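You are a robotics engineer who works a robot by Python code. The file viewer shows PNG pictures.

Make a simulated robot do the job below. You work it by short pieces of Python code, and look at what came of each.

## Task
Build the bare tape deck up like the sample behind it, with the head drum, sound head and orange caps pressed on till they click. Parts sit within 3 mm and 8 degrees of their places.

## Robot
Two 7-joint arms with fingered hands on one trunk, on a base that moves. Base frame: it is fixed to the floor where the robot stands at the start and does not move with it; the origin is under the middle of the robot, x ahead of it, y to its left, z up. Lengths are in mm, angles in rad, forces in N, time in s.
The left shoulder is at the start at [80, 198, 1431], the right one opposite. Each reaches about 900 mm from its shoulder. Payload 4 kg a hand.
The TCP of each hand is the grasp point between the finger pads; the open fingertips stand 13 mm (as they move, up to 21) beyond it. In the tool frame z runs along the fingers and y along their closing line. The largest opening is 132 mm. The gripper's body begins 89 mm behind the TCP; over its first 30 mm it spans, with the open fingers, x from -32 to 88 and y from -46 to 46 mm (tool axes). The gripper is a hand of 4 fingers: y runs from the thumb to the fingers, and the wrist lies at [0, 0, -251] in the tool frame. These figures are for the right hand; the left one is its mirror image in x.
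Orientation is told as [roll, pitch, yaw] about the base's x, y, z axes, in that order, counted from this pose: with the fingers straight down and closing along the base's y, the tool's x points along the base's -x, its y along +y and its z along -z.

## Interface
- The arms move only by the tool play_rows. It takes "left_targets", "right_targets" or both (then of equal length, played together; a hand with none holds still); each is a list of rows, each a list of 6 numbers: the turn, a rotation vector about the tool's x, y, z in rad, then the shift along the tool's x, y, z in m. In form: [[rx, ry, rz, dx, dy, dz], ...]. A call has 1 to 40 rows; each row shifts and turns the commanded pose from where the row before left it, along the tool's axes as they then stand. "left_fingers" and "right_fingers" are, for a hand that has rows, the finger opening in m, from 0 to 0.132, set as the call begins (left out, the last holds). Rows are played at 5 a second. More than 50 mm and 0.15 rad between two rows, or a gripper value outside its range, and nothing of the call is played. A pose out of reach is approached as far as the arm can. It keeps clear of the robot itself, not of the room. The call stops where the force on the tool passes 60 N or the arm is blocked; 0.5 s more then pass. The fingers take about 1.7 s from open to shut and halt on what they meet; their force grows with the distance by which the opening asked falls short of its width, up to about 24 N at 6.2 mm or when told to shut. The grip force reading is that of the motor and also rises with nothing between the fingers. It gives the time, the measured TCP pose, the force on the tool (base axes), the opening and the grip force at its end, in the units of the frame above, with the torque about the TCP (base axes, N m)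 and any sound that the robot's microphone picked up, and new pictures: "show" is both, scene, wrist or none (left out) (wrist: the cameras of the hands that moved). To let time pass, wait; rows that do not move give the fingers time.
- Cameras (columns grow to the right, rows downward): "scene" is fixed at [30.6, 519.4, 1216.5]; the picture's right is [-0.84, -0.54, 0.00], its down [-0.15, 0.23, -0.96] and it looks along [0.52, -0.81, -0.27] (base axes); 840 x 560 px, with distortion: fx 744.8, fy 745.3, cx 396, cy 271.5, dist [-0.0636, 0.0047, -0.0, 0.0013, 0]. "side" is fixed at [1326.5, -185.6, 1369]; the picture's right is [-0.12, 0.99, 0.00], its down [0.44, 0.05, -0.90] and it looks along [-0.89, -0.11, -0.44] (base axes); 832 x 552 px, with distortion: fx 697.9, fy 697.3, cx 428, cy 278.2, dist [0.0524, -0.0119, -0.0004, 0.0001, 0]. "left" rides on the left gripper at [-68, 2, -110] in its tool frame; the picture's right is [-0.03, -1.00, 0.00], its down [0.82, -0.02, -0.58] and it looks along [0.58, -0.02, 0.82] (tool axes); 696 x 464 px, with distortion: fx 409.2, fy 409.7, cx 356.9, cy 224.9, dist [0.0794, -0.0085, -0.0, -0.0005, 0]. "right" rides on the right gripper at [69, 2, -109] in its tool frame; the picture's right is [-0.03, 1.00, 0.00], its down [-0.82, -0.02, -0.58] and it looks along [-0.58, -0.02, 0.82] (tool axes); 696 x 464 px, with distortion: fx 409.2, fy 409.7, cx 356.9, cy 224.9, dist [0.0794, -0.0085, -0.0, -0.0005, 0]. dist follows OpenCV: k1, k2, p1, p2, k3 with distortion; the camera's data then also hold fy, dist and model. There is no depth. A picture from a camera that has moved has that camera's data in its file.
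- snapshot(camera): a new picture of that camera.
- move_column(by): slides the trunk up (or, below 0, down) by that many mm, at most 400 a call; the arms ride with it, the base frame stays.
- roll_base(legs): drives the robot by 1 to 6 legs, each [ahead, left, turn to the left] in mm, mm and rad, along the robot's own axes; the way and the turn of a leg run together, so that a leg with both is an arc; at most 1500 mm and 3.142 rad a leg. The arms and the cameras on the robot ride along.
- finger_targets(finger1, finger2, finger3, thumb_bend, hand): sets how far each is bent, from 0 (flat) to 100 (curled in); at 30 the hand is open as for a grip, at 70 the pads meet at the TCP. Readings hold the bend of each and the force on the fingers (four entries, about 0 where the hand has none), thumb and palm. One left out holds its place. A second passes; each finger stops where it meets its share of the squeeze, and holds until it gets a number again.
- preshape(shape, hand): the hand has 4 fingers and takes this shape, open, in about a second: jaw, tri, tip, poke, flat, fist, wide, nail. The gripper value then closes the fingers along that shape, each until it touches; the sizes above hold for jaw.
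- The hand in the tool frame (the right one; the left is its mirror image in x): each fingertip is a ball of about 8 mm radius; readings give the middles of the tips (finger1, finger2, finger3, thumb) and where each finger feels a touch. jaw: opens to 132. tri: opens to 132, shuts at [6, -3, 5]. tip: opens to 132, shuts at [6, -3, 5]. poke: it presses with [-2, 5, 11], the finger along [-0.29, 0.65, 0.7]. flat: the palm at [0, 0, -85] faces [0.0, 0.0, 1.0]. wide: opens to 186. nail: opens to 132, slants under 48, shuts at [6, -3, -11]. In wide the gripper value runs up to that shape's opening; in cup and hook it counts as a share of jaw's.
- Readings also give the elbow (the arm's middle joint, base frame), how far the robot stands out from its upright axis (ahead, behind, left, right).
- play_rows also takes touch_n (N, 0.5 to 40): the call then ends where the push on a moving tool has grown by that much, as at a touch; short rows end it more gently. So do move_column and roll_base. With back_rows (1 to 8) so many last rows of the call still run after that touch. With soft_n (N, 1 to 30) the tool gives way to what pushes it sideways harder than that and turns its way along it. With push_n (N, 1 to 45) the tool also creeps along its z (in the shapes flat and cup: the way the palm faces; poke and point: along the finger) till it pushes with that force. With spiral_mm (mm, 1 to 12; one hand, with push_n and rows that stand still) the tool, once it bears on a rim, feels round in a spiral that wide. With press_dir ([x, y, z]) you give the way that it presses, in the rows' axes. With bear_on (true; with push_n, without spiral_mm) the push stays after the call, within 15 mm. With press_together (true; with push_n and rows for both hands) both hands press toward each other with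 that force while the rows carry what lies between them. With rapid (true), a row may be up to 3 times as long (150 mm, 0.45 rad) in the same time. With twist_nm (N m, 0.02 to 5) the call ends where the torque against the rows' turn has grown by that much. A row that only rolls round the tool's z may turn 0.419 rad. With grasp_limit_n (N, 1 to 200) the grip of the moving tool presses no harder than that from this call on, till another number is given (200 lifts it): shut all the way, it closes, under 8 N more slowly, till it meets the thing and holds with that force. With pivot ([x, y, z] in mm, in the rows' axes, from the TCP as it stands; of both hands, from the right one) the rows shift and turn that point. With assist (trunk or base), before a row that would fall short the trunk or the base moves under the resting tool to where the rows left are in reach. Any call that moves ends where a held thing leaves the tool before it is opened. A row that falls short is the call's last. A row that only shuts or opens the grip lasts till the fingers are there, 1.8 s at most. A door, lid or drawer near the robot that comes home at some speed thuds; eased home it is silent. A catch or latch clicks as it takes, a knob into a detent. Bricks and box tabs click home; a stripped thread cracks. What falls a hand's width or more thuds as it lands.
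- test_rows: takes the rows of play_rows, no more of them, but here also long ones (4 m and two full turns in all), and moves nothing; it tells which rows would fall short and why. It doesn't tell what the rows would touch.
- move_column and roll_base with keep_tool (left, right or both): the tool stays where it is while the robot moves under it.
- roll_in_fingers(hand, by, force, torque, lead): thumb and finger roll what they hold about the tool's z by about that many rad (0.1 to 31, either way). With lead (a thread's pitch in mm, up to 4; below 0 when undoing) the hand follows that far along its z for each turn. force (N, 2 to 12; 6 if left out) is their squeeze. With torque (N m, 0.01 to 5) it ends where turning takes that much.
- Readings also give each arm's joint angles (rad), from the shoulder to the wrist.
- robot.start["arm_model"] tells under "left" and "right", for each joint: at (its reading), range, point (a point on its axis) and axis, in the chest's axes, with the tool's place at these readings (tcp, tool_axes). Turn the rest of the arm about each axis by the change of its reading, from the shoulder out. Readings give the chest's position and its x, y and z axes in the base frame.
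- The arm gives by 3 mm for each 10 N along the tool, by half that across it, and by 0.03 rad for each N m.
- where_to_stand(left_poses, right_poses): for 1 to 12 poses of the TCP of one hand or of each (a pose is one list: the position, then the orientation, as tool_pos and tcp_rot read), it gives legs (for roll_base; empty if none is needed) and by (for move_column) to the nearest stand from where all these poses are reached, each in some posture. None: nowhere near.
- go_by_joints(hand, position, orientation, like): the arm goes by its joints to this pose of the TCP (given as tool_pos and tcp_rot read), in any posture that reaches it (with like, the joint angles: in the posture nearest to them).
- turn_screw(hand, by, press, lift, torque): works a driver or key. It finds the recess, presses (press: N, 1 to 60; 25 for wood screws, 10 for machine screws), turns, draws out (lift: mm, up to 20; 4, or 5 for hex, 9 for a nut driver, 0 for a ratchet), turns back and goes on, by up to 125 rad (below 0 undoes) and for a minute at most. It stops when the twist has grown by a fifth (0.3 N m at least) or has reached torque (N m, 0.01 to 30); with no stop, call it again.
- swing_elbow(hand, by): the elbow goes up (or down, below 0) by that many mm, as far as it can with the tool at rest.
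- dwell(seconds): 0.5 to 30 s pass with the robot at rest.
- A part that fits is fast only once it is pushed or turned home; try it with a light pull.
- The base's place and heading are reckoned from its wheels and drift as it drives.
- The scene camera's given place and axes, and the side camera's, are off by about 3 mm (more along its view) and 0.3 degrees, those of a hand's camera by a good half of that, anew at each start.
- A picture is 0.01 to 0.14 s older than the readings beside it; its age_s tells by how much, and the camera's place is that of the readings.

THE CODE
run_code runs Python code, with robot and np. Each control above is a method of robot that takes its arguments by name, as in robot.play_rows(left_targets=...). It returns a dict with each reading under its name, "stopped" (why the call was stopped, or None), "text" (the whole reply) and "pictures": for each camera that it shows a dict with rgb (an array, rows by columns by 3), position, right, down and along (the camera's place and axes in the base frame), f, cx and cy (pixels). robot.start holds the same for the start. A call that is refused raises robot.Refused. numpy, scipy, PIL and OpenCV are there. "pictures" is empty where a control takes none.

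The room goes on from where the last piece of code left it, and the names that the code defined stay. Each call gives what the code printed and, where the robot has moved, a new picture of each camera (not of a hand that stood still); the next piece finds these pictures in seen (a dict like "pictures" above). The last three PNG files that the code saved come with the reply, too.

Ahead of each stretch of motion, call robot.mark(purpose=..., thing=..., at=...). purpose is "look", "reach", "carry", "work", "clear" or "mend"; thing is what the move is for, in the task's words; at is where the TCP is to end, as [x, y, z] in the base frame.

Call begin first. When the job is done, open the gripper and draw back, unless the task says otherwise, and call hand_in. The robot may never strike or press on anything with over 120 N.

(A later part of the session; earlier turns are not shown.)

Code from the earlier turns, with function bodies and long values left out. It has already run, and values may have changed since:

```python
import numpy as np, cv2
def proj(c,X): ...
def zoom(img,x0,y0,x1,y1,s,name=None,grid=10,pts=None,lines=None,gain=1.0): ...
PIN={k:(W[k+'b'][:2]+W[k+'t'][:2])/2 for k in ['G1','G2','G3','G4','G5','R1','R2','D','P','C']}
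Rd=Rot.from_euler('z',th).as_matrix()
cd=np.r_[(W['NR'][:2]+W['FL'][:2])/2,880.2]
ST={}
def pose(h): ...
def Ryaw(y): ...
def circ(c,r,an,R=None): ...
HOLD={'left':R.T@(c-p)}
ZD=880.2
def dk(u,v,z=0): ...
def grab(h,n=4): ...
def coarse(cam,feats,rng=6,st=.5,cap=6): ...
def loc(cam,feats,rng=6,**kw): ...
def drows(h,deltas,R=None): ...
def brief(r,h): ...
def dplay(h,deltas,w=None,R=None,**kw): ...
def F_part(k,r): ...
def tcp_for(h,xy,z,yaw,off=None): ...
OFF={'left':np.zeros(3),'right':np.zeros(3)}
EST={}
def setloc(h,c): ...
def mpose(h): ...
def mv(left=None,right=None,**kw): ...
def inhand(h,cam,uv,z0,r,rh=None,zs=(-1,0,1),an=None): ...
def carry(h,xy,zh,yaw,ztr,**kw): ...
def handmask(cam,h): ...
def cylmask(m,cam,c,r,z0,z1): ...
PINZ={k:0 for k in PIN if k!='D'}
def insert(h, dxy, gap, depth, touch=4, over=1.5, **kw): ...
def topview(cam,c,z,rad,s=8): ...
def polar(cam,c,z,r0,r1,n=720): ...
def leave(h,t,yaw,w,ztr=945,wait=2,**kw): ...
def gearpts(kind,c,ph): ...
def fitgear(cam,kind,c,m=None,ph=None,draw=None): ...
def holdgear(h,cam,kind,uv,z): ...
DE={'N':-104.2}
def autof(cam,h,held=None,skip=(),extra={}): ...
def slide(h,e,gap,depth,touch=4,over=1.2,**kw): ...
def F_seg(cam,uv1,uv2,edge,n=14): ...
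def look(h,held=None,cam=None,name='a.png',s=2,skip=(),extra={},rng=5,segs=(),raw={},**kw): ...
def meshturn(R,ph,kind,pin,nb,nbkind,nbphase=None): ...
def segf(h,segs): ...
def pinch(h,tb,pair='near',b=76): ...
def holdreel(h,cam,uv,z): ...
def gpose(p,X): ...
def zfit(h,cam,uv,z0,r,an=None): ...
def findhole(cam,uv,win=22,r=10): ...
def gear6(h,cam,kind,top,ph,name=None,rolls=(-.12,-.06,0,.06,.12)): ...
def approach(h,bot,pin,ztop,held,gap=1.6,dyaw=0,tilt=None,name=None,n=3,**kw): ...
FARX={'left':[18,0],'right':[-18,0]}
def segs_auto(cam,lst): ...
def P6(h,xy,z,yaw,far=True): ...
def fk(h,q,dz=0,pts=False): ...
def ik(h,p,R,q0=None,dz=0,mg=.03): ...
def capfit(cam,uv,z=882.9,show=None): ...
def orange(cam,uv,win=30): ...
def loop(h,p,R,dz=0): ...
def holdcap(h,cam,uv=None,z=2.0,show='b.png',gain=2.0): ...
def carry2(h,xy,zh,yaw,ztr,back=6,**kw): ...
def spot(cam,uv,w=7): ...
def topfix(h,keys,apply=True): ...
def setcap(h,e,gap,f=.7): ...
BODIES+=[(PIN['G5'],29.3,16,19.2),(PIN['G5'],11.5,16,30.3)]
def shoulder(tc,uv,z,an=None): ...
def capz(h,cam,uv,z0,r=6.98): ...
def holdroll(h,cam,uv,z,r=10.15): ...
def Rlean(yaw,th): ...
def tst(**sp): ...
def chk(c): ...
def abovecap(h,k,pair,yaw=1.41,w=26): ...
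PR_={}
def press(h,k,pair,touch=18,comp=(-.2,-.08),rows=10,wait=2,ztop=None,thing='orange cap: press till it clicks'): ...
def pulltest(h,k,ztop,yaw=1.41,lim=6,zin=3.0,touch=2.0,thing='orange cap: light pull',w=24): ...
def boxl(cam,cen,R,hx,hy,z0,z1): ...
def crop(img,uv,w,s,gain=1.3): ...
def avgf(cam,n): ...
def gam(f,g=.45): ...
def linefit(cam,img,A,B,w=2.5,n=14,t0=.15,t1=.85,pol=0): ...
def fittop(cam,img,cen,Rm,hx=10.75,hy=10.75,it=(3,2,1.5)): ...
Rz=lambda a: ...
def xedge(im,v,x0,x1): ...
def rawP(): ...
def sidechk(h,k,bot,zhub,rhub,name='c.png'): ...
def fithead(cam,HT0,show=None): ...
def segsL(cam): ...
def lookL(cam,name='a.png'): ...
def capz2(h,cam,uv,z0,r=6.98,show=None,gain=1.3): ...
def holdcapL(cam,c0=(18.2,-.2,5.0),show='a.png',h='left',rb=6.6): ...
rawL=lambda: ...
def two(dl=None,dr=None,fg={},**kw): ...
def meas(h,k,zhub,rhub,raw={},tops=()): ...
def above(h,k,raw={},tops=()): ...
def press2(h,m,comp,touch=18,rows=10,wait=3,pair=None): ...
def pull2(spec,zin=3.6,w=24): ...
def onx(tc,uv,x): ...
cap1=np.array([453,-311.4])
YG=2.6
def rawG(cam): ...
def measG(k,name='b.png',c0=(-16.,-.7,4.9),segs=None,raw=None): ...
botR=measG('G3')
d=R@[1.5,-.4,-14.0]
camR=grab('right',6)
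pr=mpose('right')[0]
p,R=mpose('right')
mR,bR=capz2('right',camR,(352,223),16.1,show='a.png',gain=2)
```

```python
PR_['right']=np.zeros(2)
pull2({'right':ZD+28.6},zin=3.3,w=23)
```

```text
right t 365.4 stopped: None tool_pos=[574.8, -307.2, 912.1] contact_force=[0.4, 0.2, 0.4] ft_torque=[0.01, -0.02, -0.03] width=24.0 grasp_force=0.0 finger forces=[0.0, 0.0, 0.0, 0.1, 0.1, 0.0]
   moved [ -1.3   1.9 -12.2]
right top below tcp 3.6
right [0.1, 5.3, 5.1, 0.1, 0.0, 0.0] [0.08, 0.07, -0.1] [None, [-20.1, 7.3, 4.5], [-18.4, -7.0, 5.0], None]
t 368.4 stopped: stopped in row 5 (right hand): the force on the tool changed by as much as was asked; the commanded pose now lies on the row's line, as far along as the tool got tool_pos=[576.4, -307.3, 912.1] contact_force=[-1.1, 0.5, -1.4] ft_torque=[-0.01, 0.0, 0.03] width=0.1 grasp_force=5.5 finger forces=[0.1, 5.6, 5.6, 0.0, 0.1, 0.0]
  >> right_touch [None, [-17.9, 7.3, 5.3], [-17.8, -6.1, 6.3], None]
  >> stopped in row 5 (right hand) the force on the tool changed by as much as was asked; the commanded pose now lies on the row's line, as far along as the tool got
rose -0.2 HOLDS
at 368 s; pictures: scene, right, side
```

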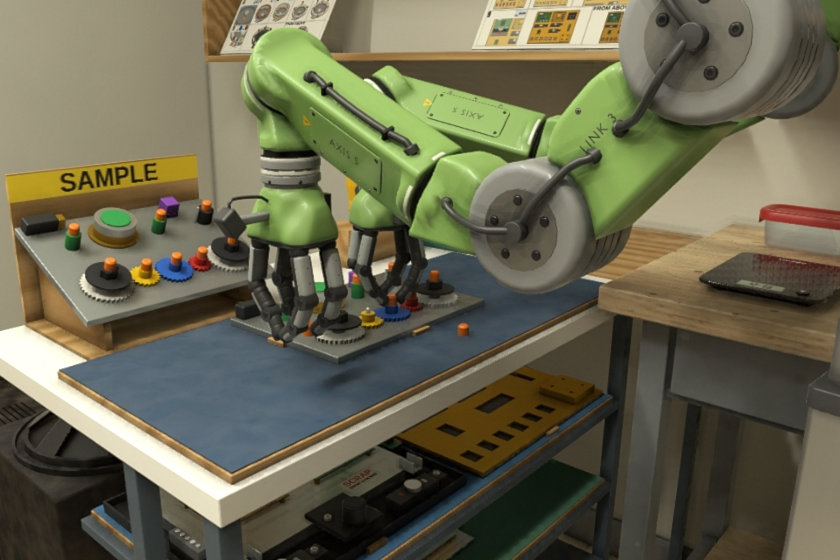

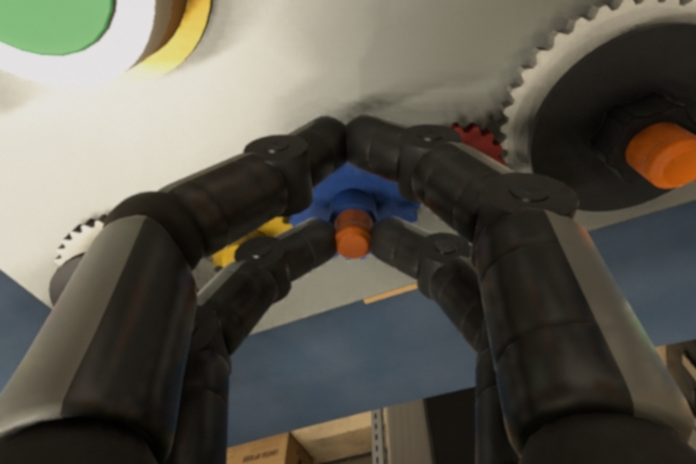

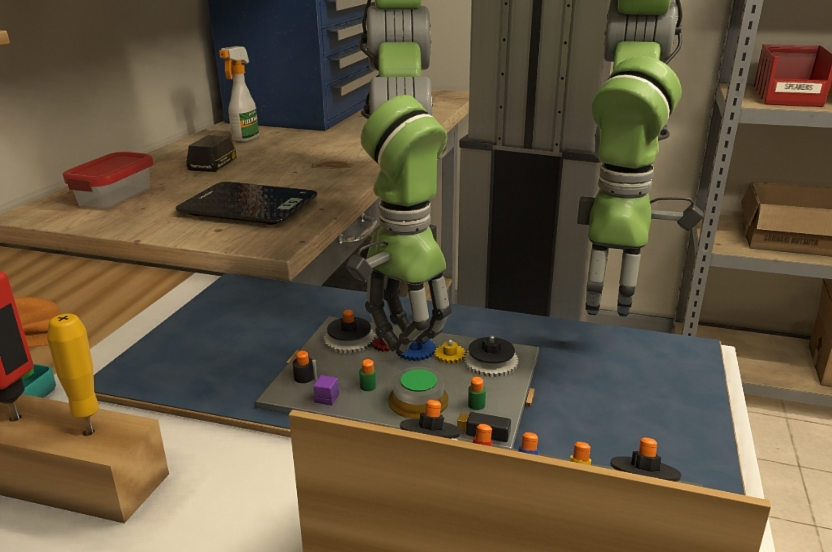

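```python
EST.clear();OFF['right']=np.array([-2.5,-.6,0.]);OFF['left']=np.array([-2.5,.3,-.8]);Y1=1.9
print((Rd.T@(np.r_[cap1,ZD]-cd)).round(1),DE)
tR=tcp_for('right',cap1,907,Y1,FARX['right']);sR=leave('right',tR,Y1,25,ztr=945,n=9)
HOLD['left']=np.array([18.5,-.25,3.9]);tL=tcp_for('left',PIN['G1'],ZD+37.3+5.5+16.5,1.41,HOLD['left']);pl=mpose('left')[0]
d=tL-pl;d[2]=0;d/=np.linalg.norm(d)
sL=dict(wps=[np.r_[(tL-d*12)[:2],950],tL],yaw=1.41,wait=5,n=8,rad=10)
if tst(left=sL,right=sR):
    robot.mark(purpose='carry',thing='orange cap to the left reel pin (right hand: on to the last cap)',at=(tL-OFF['left']).tolist())
    mv(left=sL,right=sR)
    camL=grab('left');botL=holdcapL(camL,c0=(18.5,-.2,5.2),show=None)+[.25,0,0]
    cL=look('left',held=[(8,0,13)],cam=camL,name='a.png');p,R=EST['left'];b=p+R@botL;print('L e',PIN['G1']-b[:2],'gap',b[2]-ZD-37.3)
    sidechk('left','G1',botL,30.3,11.5,'c.png')
```

```text
[-152.7  -33.2    0. ] {'N': -104.2}
13 every row is in reach
left t 372.7 stopped: None tool_pos=[579.7, -182.9, 940.5] contact_force=[0.2, -0.7, -0.5] ft_torque=[-0.02, 0.02, 0.01] width=3.8 grasp_force=9.3 finger forces=[0.1, 8.5, 8.6, 0.1, 0.0, 0.1]
  >> left_touch [None, [17.7, 7.1, 5.3], [18.4, -7.5, 5.0], None]
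   tips [[-17.6, 5.3, 3.3], [18.0, 12.3, 5.3], [17.5, -12.2, 4.7], [-19.5, -5.6, 3.9]] read+off-aim [ 1.38 -1.88  0.2 ] j [-0.15 -0.1   0.8   1.28  2.09  2.59 -0.79]
right t 372.7 stopped: None tool_pos=[462.3, -329.5, 906.8] contact_force=[-1.0, 0.0, 0.3] ft_torque=[-0.01, 0.0, -0.02] width=24.1 grasp_force=0.0 finger forces=[0.0, 0.0, 0.1, 0.1, 0.1, 0.0]
   tips [[18.0, 20.8, 5.8], [-17.4, 20.8, 4.5], [-18.1, -20.7, 4.6], [18.0, -19.8, 6.1]] read+off-aim [ 0.98 -1.67 -0.2 ] j [-0.45 -0.24  0.74  1.42  2.16  2.49 -1.14]
shoulder [18.41 -0.21  5.2 ] 29 base [17.92 -0.24 16.5 ] 25 lean deg [-2.5 -0.2]
coarse [-1.   0.5  0. ]
locate [1.16 0.75 1.36] [ 0.77  2.06 -4.83] {'G2': '7/8', 'eR': '13/13', 'eL': '24/25', 'eN': '13/17'}
left TCP in map [ 577.04 -181.27  940.83] rpy mrad [   2.    0. 1406.] map-read [-2.66  1.63  0.33]
L e [-1.16  0.21] gap 6.8326187478451885
at 373 s; pictures: scene, right, left, side, a.png, c.png
```

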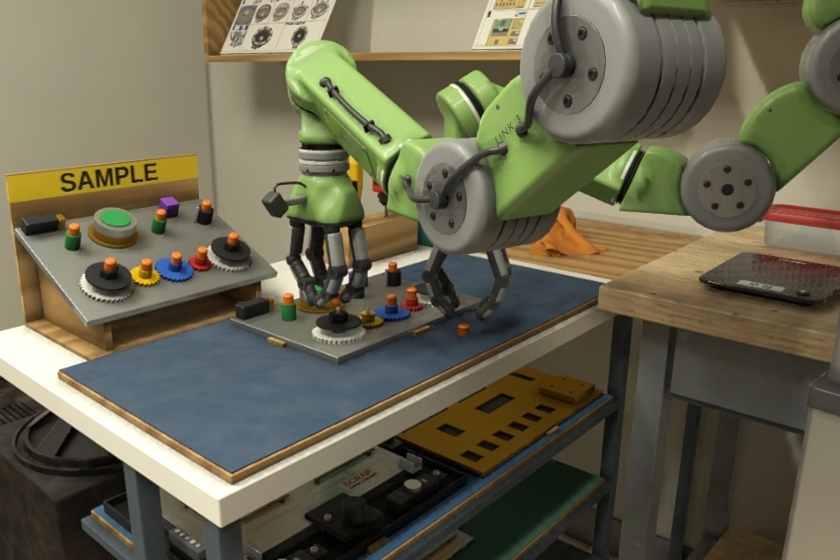

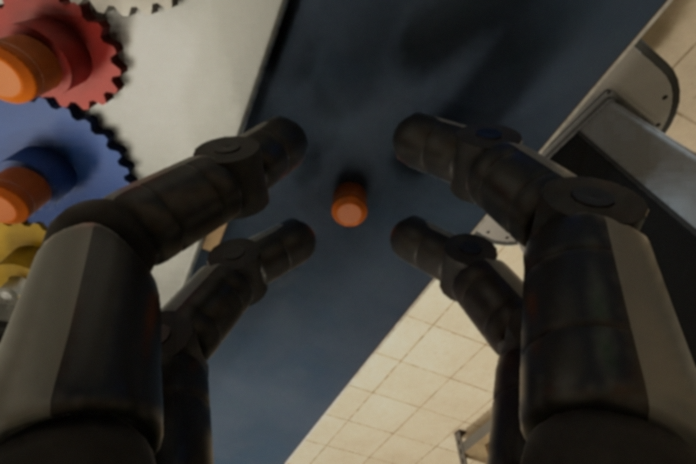

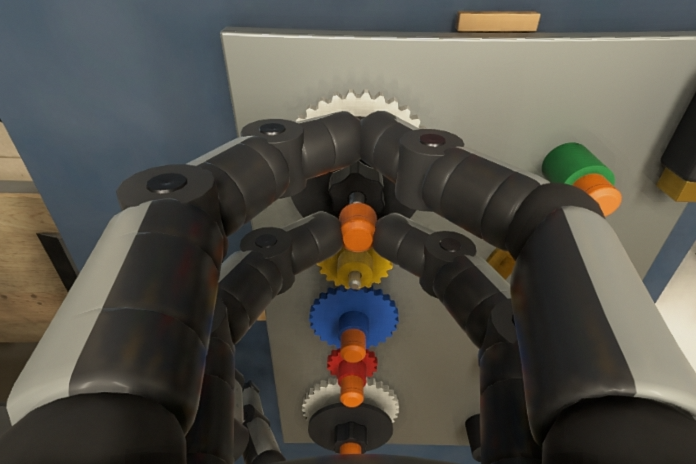

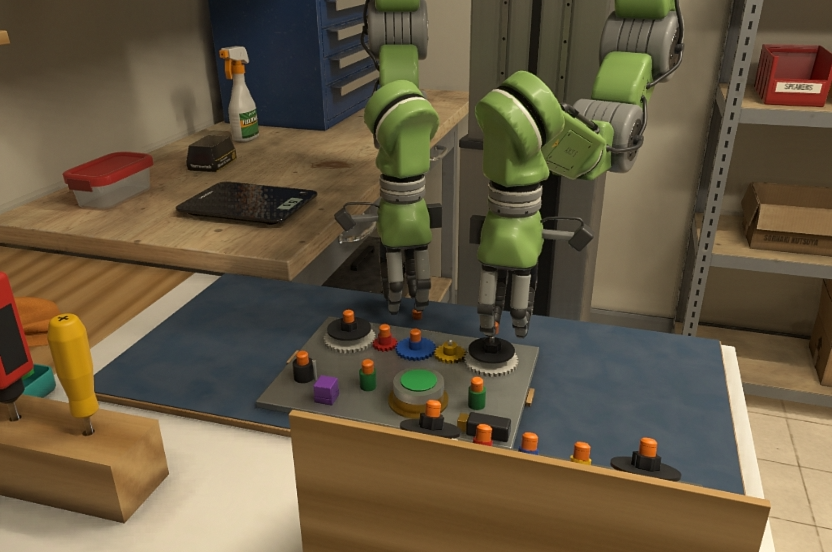

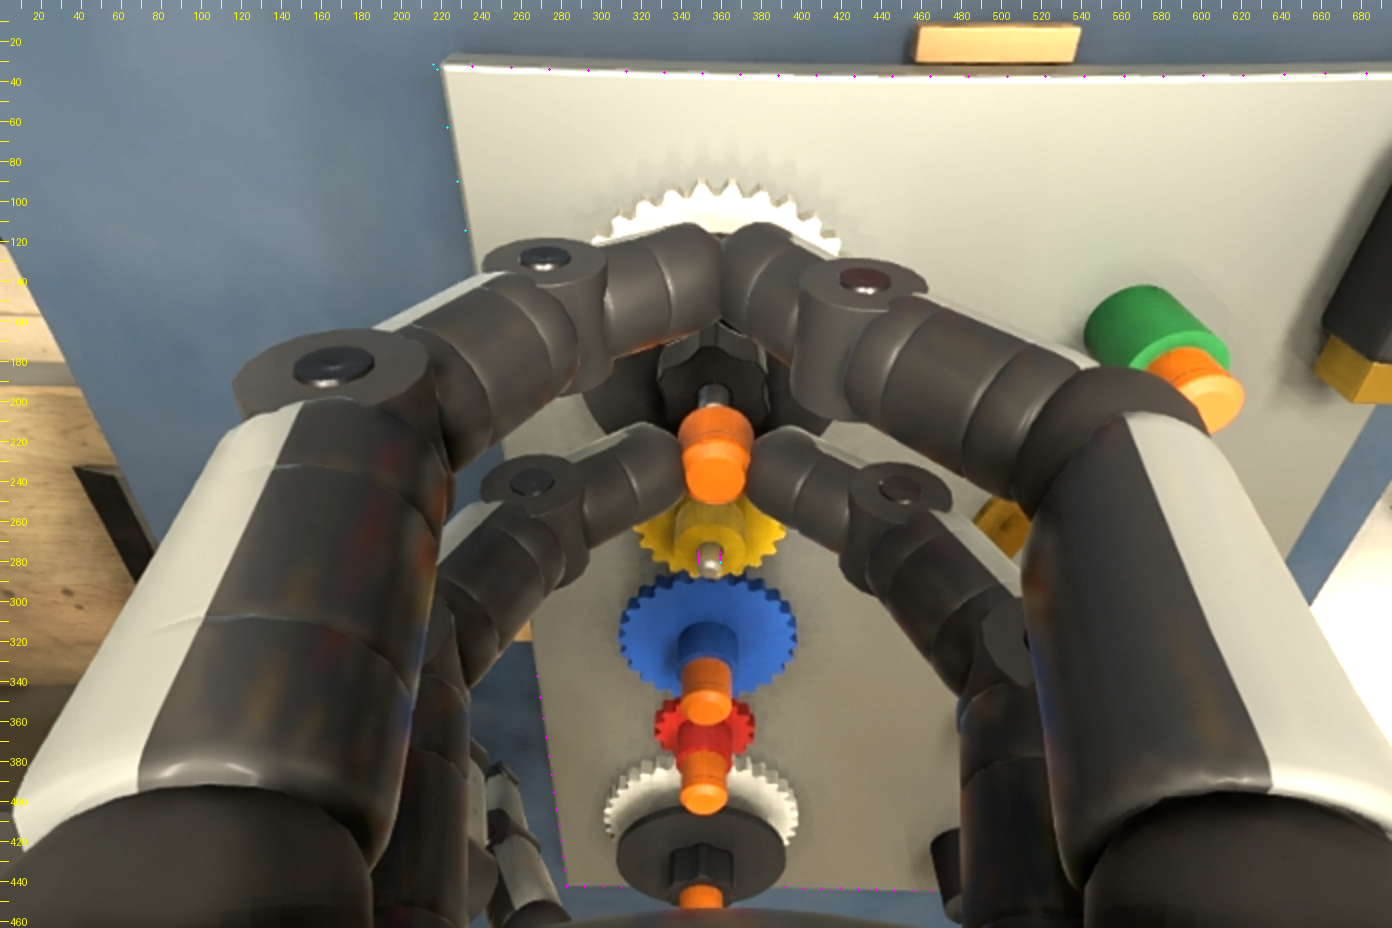

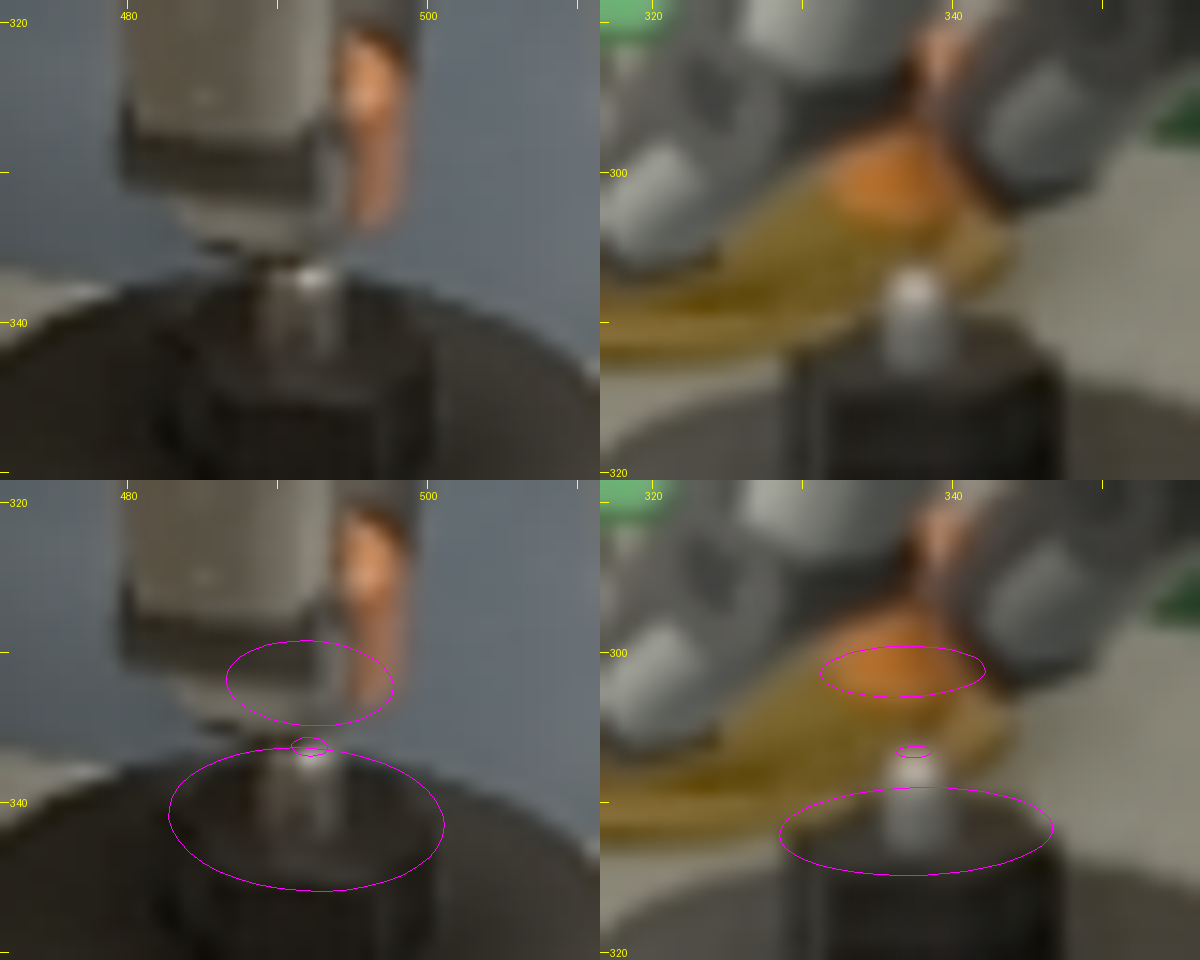

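```python
camR=grab('right',6);pr,Rr=pose('right');mR,bR=capz('right',camR,(350,211),pr[2]-882.7);print((pr+Rr@mR).round(1),(pr+Rr@bR).round(1))
zs=(mR[2]+bR[2])/2+1.3;xy=(mR[:2]+bR[:2])/2;EST.pop('right',None);Rr=mpose('right')[1]
d=Ryaw(Y1)@[xy[0]+17.7,xy[1]-.1,zs-5.2];print(d,zs)
prof_=np.array([.1,.22,.26,.22,.13,.07]);lat=np.array([.3,.4,.3,0,0,0])
robot.mark(purpose='carry',thing='orange cap in line with the reel pin (right hand: fingers around the last cap)',at=(pose('left')[0]+[-.4,-.4,-3.8]).tolist())
two([[0,0,0]]*3+[[-.13,-.13,-1.25]]*3,[[d[0]*a,d[1]*a,d[2]*b] for a,b in zip(lat,prof_)],touch_n=3.5)
camR=grab('right',6);m,b=capz('right',camR,(353,242),3.7)
def measL(k):
    cam=grab('left');bot=holdcapL(cam,c0=(18.5,-.2,5.2),show=None)+[.35,0,0]
    c=look('left',held=[(8,0,13)],cam=cam,name=None,rng=3);p,R=EST['left'];b=p+R@bot;print('L e',(PIN[k]-b[:2]).round(2),'gap',round(b[2]-ZD-37.3,1));an=np.linspace(0,6.29,40)
    zoom(gam(avgf('left',10),.7),322,168,392,238,11,'b.png',gain=1.4,lines=[proj(c,circ(np.r_[PIN[k],ZD+z],r_,an)) for z,r_ in((30.3,2.75),(37.3,1.5),(30.3,11.5))]);return bot
botL=measL('G1');sidechk('left','G1',botL,30.3,11.5,'c.png')
```

```text
shoulder at assumed z [-18.83  -1.78  25.4    7.04  72.  ]  by radius [-18.1   -1.74  24.29   6.98  72.  ]
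[ 457.8 -311.2  882.7] [ 458.  -311.9  883.8]
[  1.51   1.33 -19.65] 24.84690627965983
left t 374.3 stopped: None tool_pos=[578.5, -181.9, 936.2] contact_force=[-0.3, 0.5, 0.0] ft_torque=[-0.01, 0.01, -0.01] width=3.8 grasp_force=9.6 finger forces=[0.1, 8.7, 8.6, 0.0, 0.2, 0.0]
  >> left_touch [None, [18.4, 7.3, 4.9], [18.7, -6.9, 5.4], None]
   moved [-1.2  1.  -4.3]
right t 374.3 stopped: None tool_pos=[462.9, -326.5, 887.9] contact_force=[-1.6, 0.0, 0.1] ft_torque=[0.02, 0.01, 0.0] width=24.1 grasp_force=0.1 finger forces=[0.0, 0.0, 0.0, 0.0, 0.1, 0.0]
   moved [  0.6   3.  -18.9]
shoulder at assumed z [-16.35  -0.37   5.     6.93  72.  ]  by radius [-16.98  -0.4    5.84   6.98  72.  ]
shoulder [18.43 -0.25  5.2 ] 32 base [18.04 -0.32 16.5 ] 26 lean deg [-1.9 -0.3]
coarse [ 0.  -1.5  0. ]
locate [ 0.61 -1.2   0.13] [-0.02 -1.19 -3.41] {'G2': '2/8', 'eL': '23/24', 'eN': '10/16'}
left TCP in map [ 575.9  -180.97  935.58] rpy mrad [  -1.    1. 1407.] map-read [-2.6   0.93 -0.62]
L e [-0.12  0.17] gap 1.6
at 374 s; pictures: scene, right, left, side, b.png, c.png
```

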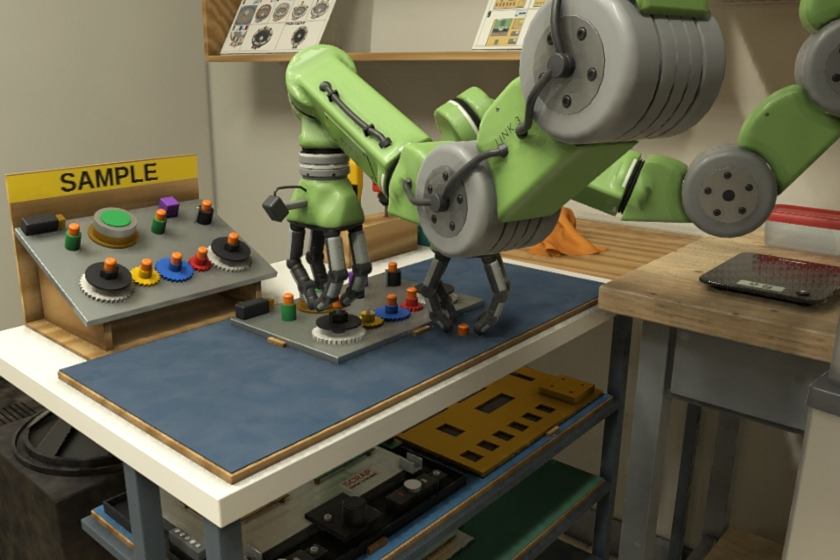

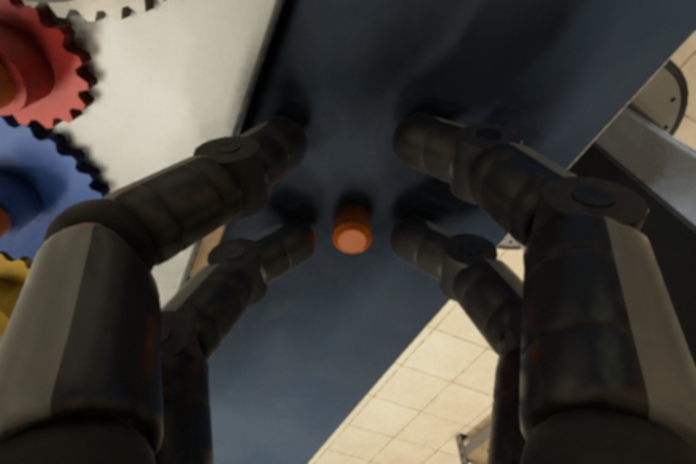

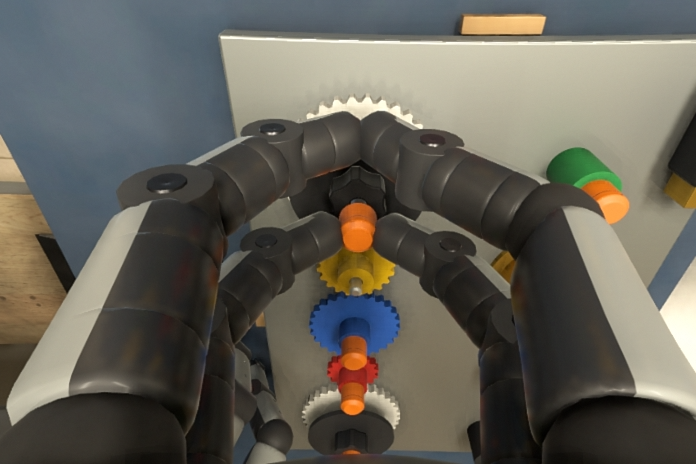

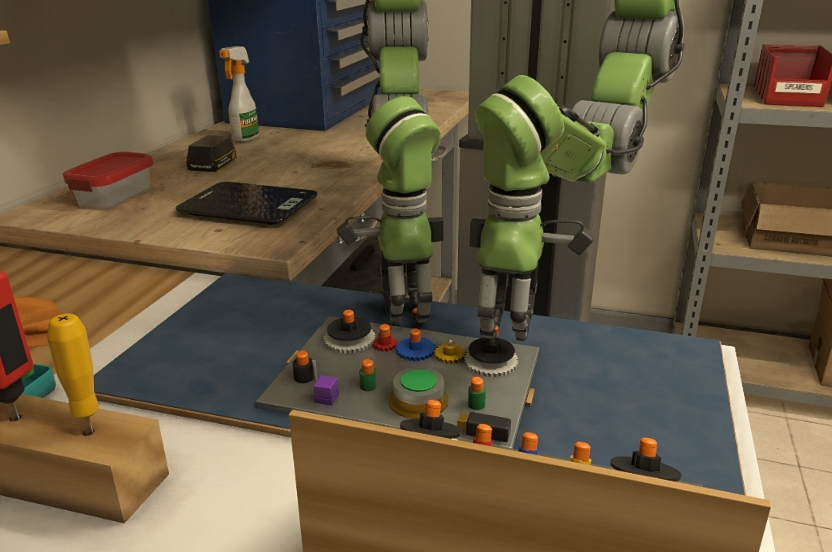

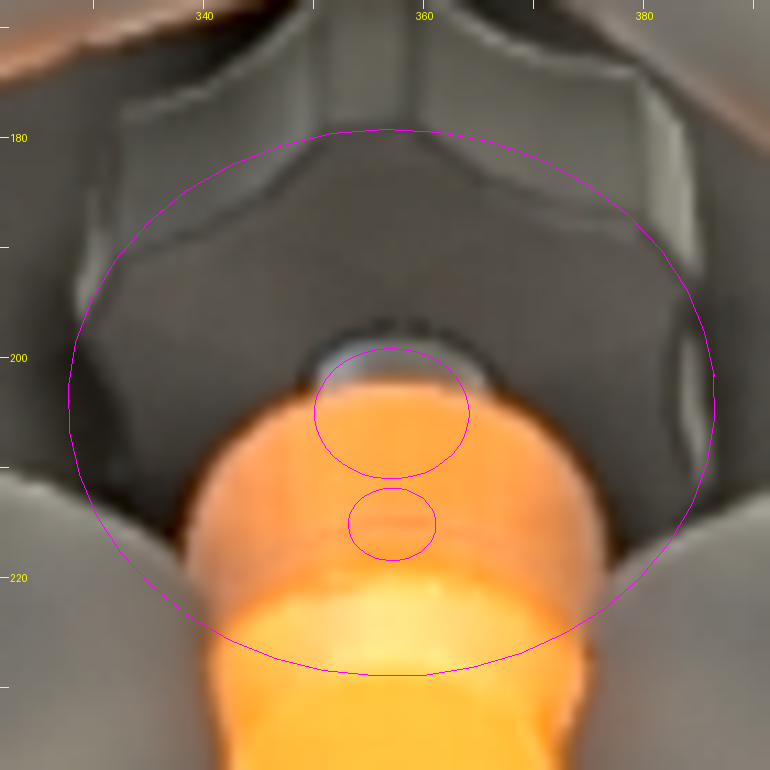

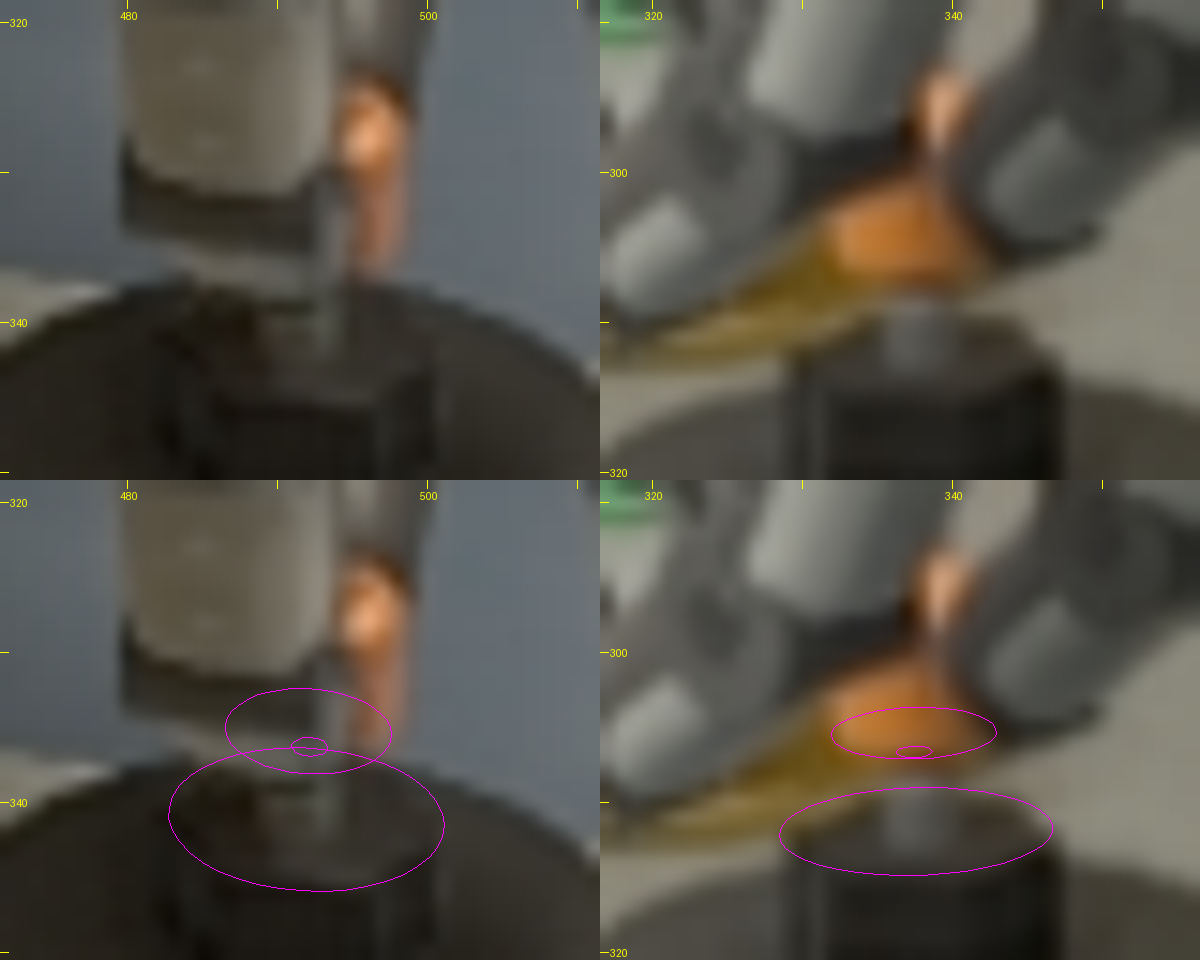

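```python
EST.pop('right',None);d=Ryaw(Y1)@[.6,-.3,.9]
robot.mark(purpose='carry',thing='orange cap onto the left reel pin',at=(pose('left')[0]+[0,-.4,-7]).tolist())
two([[.1,-.45,-.4]]+[[0,0,-1.3]]*6,[d*.5,d*.5]+[[0,0,0]]*5,touch_n=3)
botL=measL('G1');sidechk('left','G1',botL,30.3,11.5,'c.png')
camR=grab('right',6);m,b=capz('right',camR,(353,242),3.5)
```

```text
left t 376.2 stopped: None tool_pos=[579.2, -184.1, 927.4] contact_force=[-0.1, -0.2, 1.8] ft_torque=[-0.03, 0.0, -0.01] width=3.8 grasp_force=9.0 finger forces=[0.0, 8.8, 8.9, 0.0, 0.0, 0.0]
  >> left_touch [None, [18.3, 6.8, 4.7], [19.3, -7.1, 5.0], None]
   moved [ 0.7 -2.2 -8.8]
right t 376.2 stopped: None tool_pos=[463.2, -327.2, 887.6] contact_force=[0.3, -0.1, 0.3] ft_torque=[-0.02, -0.02, 0.0] width=24.1 grasp_force=0.2 finger forces=[0.0, 0.0, 0.0, 0.0, 0.1, 0.1]
   moved [ 0.3 -0.7 -0.3]
shoulder [18.61 -0.25  5.2 ] 37 base [18.14 -0.27 16.5 ] 26 lean deg [-2.4 -0.1]
coarse [-1.  0.  0.]
locate [0.14 0.08 0.4 ] [-0.09 -0.8  -3.94] {'G2': '4/8', 'eL': '22/23', 'eN': '7/15'}
left TCP in map [ 575.84 -181.45  927.17] rpy mrad [  -1.    2. 1408.] map-read [-3.36  2.65 -0.23]
L e [-0.01  0.75] gap -6.8
shoulder at assumed z [-17.42  -0.05   4.8    7.    72.  ]  by radius [-17.21  -0.05   4.53   6.98  72.  ]
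at 376 s; pictures: scene, left, side, b.png, c.png
```

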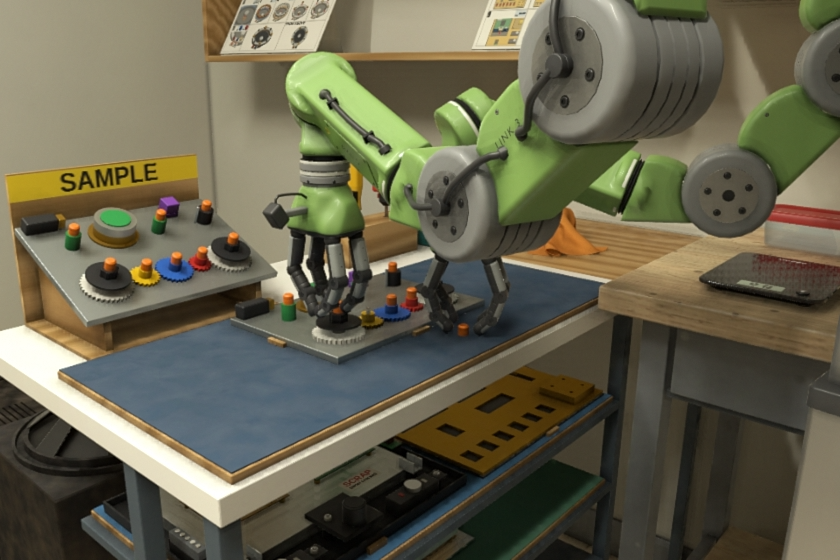

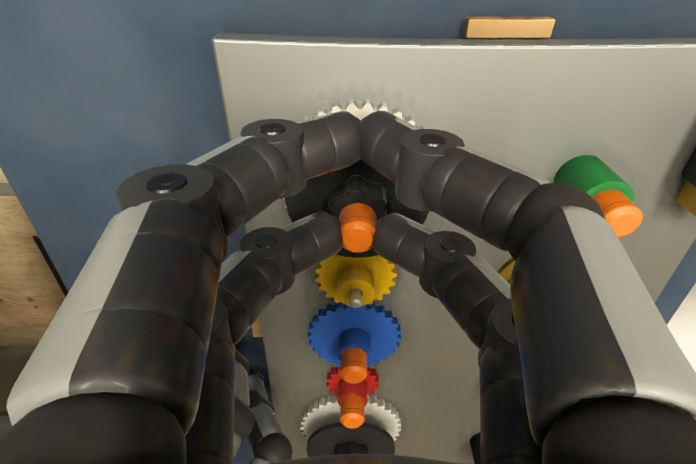

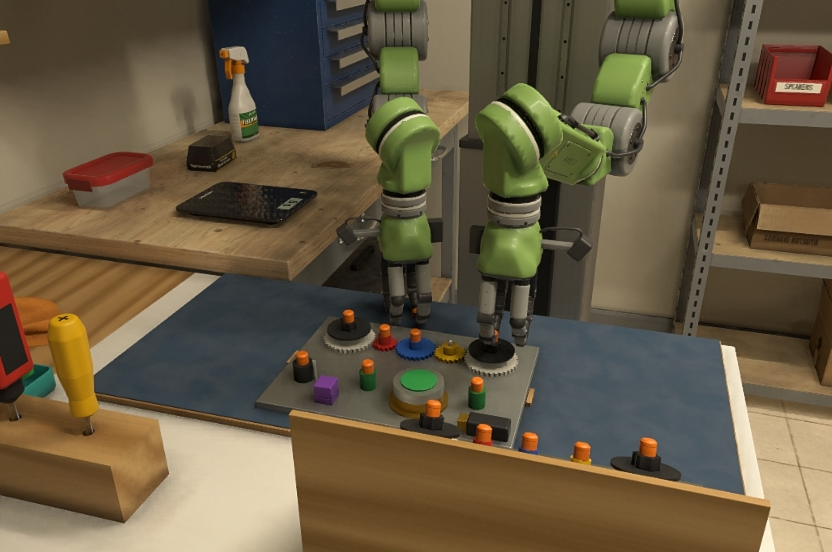

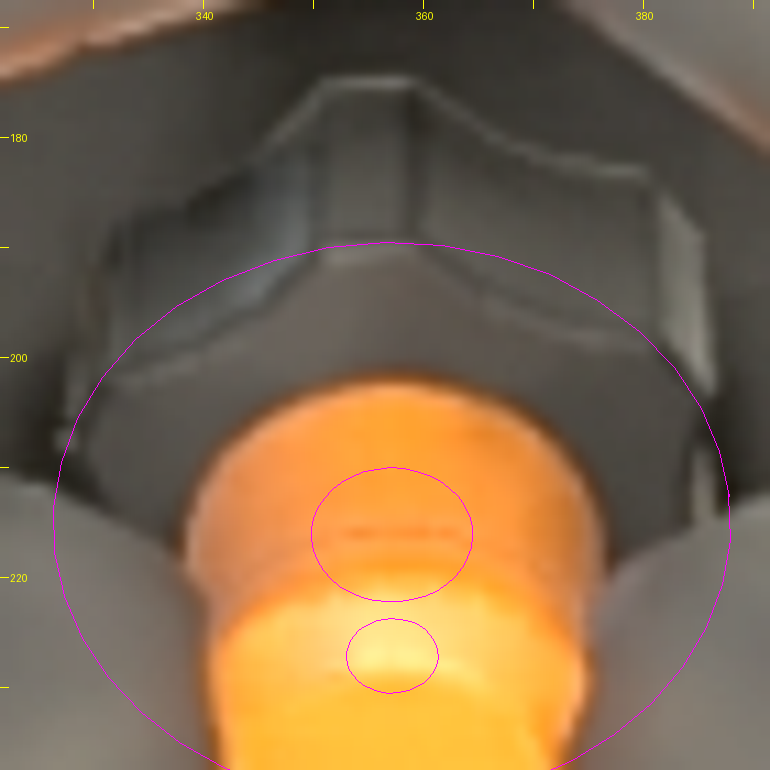

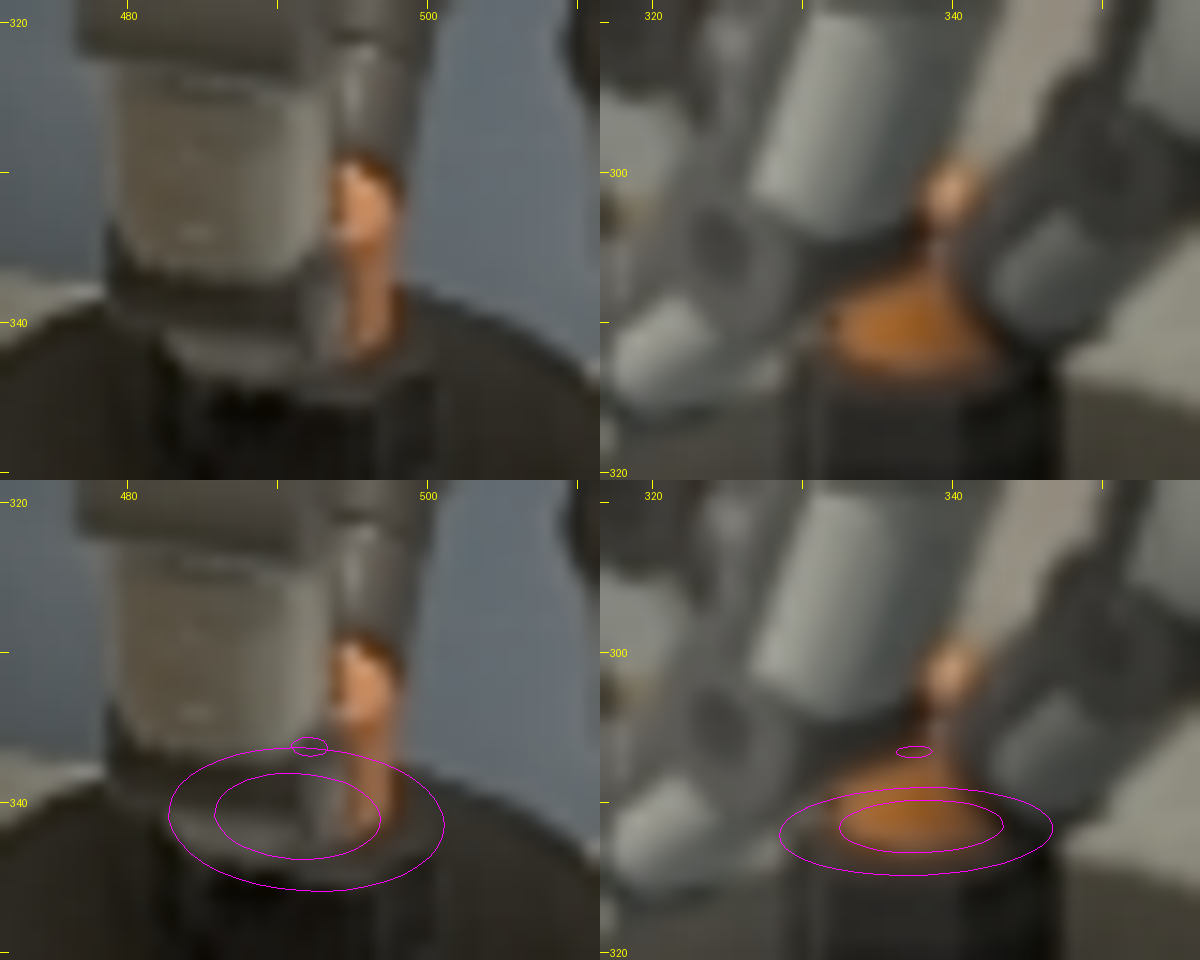

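```python
EST.clear();d=Ryaw(1.41)@[.4,-.2,-14.3]
robot.mark(purpose='reach',thing='orange cap: fingertips over its top (right hand grips the last cap)',at=(pose('left')[0]+d).tolist())
two([[0,0,0],[0,0,0],d*.3,d*.45,d*.25,[0,0,0],[0,0,0]],[[0,0,.25]]+[[0,0,0]]*6,{'left':26,'right':0},grasp_limit_n=9)
HOLD['left']=np.array([18,0,18.]);PINZ.pop('G1',None);BODIES.append((PIN['G1'],7,30,43))
mL=above('left','G1');print(ST['right_fingertips'])
camR=grab('right',6);botR=holdcapL(camR,c0=(-17.3,0,4.8),h='right',show='b.png')
```

```text
left t 378.5 stopped: None tool_pos=[579.7, -181.7, 942.3] contact_force=[0.4, -0.1, 0.0] ft_torque=[-0.01, 0.01, 0.0] width=26.2 grasp_force=0.1 finger forces=[0.0, 0.0, 0.0, 0.0, 0.0, 0.1]
  >> left_mean force [-0.01, -0.06, 0.0]
   moved [ 0.5  2.4 14.9]
right t 378.5 stopped: None tool_pos=[463.4, -327.2, 887.5] contact_force=[0.8, 0.0, -0.4] ft_torque=[-0.01, -0.02, 0.04] width=2.8 grasp_force=8.8 finger forces=[0.0, 8.5, 8.4, 0.0, 0.0, 0.0]
  >> right_mean force [0.07, -0.05, -0.36]
  >> right_touch [None, [-19.1, 6.7, 5.6], [-17.5, -6.5, 4.6], None]
   moved [ 0.2  0.  -0.1]
coarse [ 0.  -2.5  0. ]
locate [ 1.1  -2.3   0.37] [-0.98 -0.88 -3.54] {'G2': '4/8', 'eR': '11/13', 'eL': '25/25', 'eN': '16/18'}
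left TCP in map [ 576.68 -181.38  941.78] rpy mrad [  -1.    0. 1407.] map-read [-3.02  0.32 -0.52]
shoulder [18.7   0.54 19.08  7.06 47.  ] by radius [17.73  0.56 17.64  6.98 47.  ]
left cap top vs pin [ 0.  -0.7 43.8] [ 0.1  0.2 45.3] tool [18.7  0.5 17.8]
[[17.9, 5.2, 4.1], [-17.0, 11.9, 5.4], [-17.9, -11.6, 5.0], [17.2, -5.2, 3.9]]
shoulder [-17.65  -0.45   4.8 ] 39 base [-17.39  -0.19  16.1 ] 25 lean deg [1.3 1.3]
at 378 s; pictures: scene, right, left, side, b.png
```

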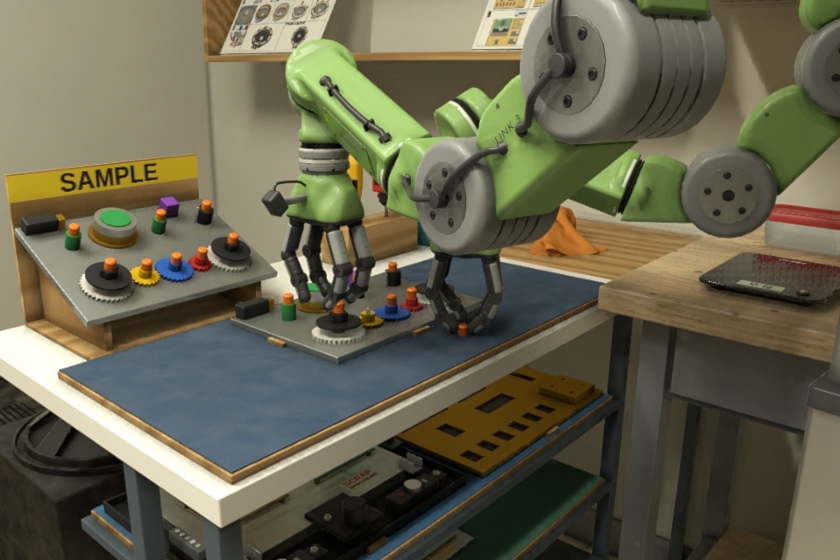

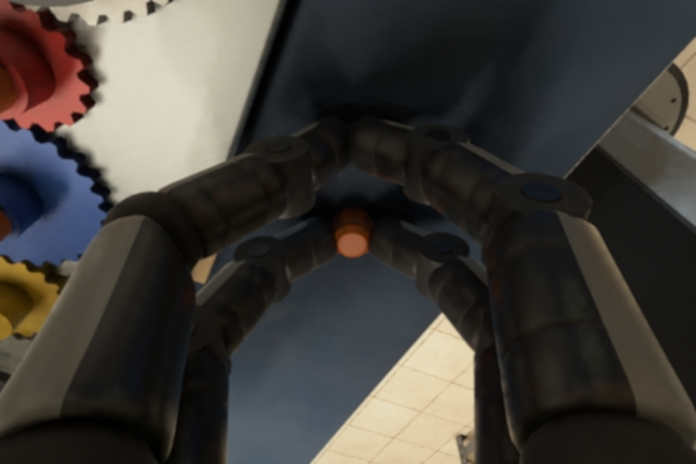

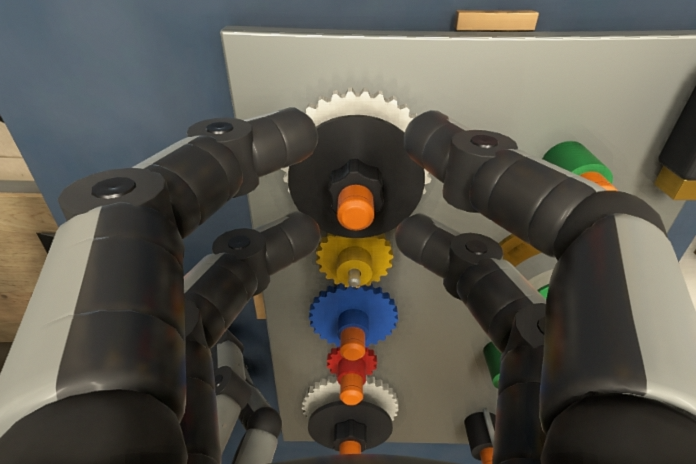

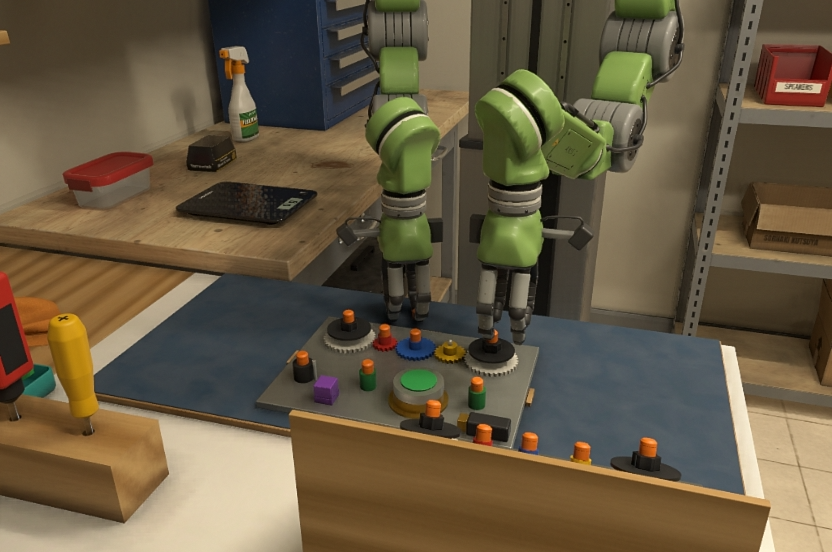

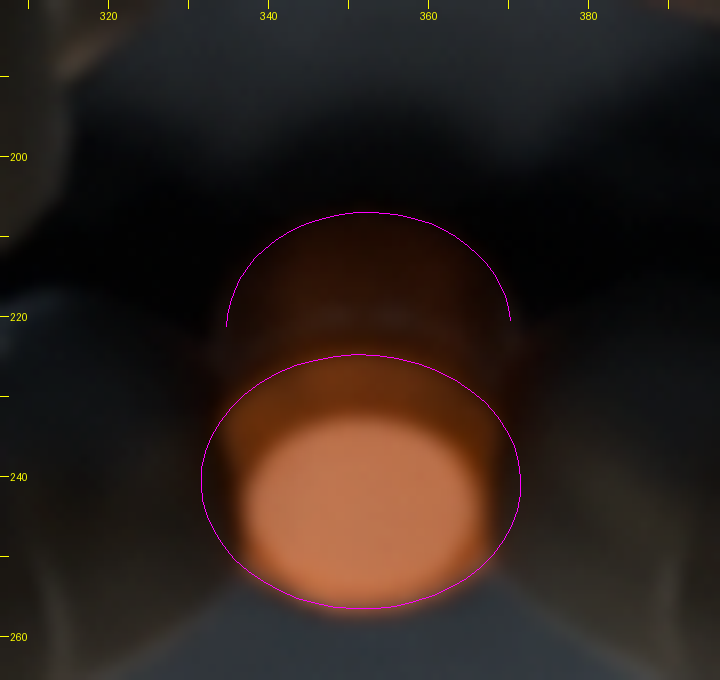

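```python
okL=press2('left',np.array([18.3,.55,17.3]),(-.15,.16),rows=11);print(okL,ST['right_contact_force'],ST['right_finger forces'])
if okL:
    print('above top',mpose('left')[0][2]-ZD-42.5)
    pull2({'left':mpose('left')[0][2]-15.5},zin=4.2)
```

```text
press: off [-0.6 -0.2] gap 2.8
t 382.6 stopped: stopped in row 14 (left hand): the force on the tool changed by as much as was asked; the commanded pose now lies on the row's line, as far along as the tool got tool_pos=[579.9, -182.1, 938.7] contact_force=[2.1, 0.1, 2.4] ft_torque=[-0.07, -0.01, 0.03] width=0.2 grasp_force=9.9 finger forces=[0.0, 0.0, 0.0, 0.0, 0.1, 0.0]
  >> heard snap
  >> stopped in row 14 (left hand) the force on the tool changed by as much as was asked; the commanded pose now lies on the row's line, as far along as the tool got
moved [ 0.2 -0.4 -3.6] press rows 8 [[-18.8, 5.6, 6.3], [17.8, 5.6, 5.6], [18.1, -3.9, 5.5], [-19.0, -5.9, 4.8]]
True [-0.6, 0.2, 0.3] [0.0, 8.4, 8.4, 0.1, 0.0, 0.0]
above top 15.481115591084745
left t 384.5 stopped: None tool_pos=[578.9, -181.9, 928.6] contact_force=[0.4, 1.0, 0.4] ft_torque=[0.0, -0.02, 0.01] width=23.9 grasp_force=0.1 finger forces=[0.1, 0.0, 0.1, 0.0, 0.1, 0.0]
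   moved [ -1.    0.2 -10.1]
left top below tcp 5.4
left [0.0, 4.7, 4.5, 0.0, 0.0, 0.0] [-0.12, 0.05, 0.27] [None, [18.2, 6.6, 6.5], [18.1, -7.5, 6.1], None]
t 387.6 stopped: stopped in row 6 (left hand): the force on the tool changed by as much as was asked; the commanded pose now lies on the row's line, as far along as the tool got tool_pos=[578.0, -182.4, 930.1] contact_force=[0.7, -0.4, -1.5] ft_torque=[0.03, -0.04, 0.01] width=2.8 grasp_force=5.9 finger forces=[0.1, 4.3, 4.6, 0.0, 0.1, 0.0]
  >> left_touch [None, [18.1, 7.0, 6.7], [17.5, -6.2, 6.9], None]
  >> stopped in row 6 (left hand) the force on the tool changed by as much as was asked; the commanded pose now lies on the row's line, as far along as the tool got
rose 1.4 HOLDS
at 388 s; pictures: scene, left, side
```

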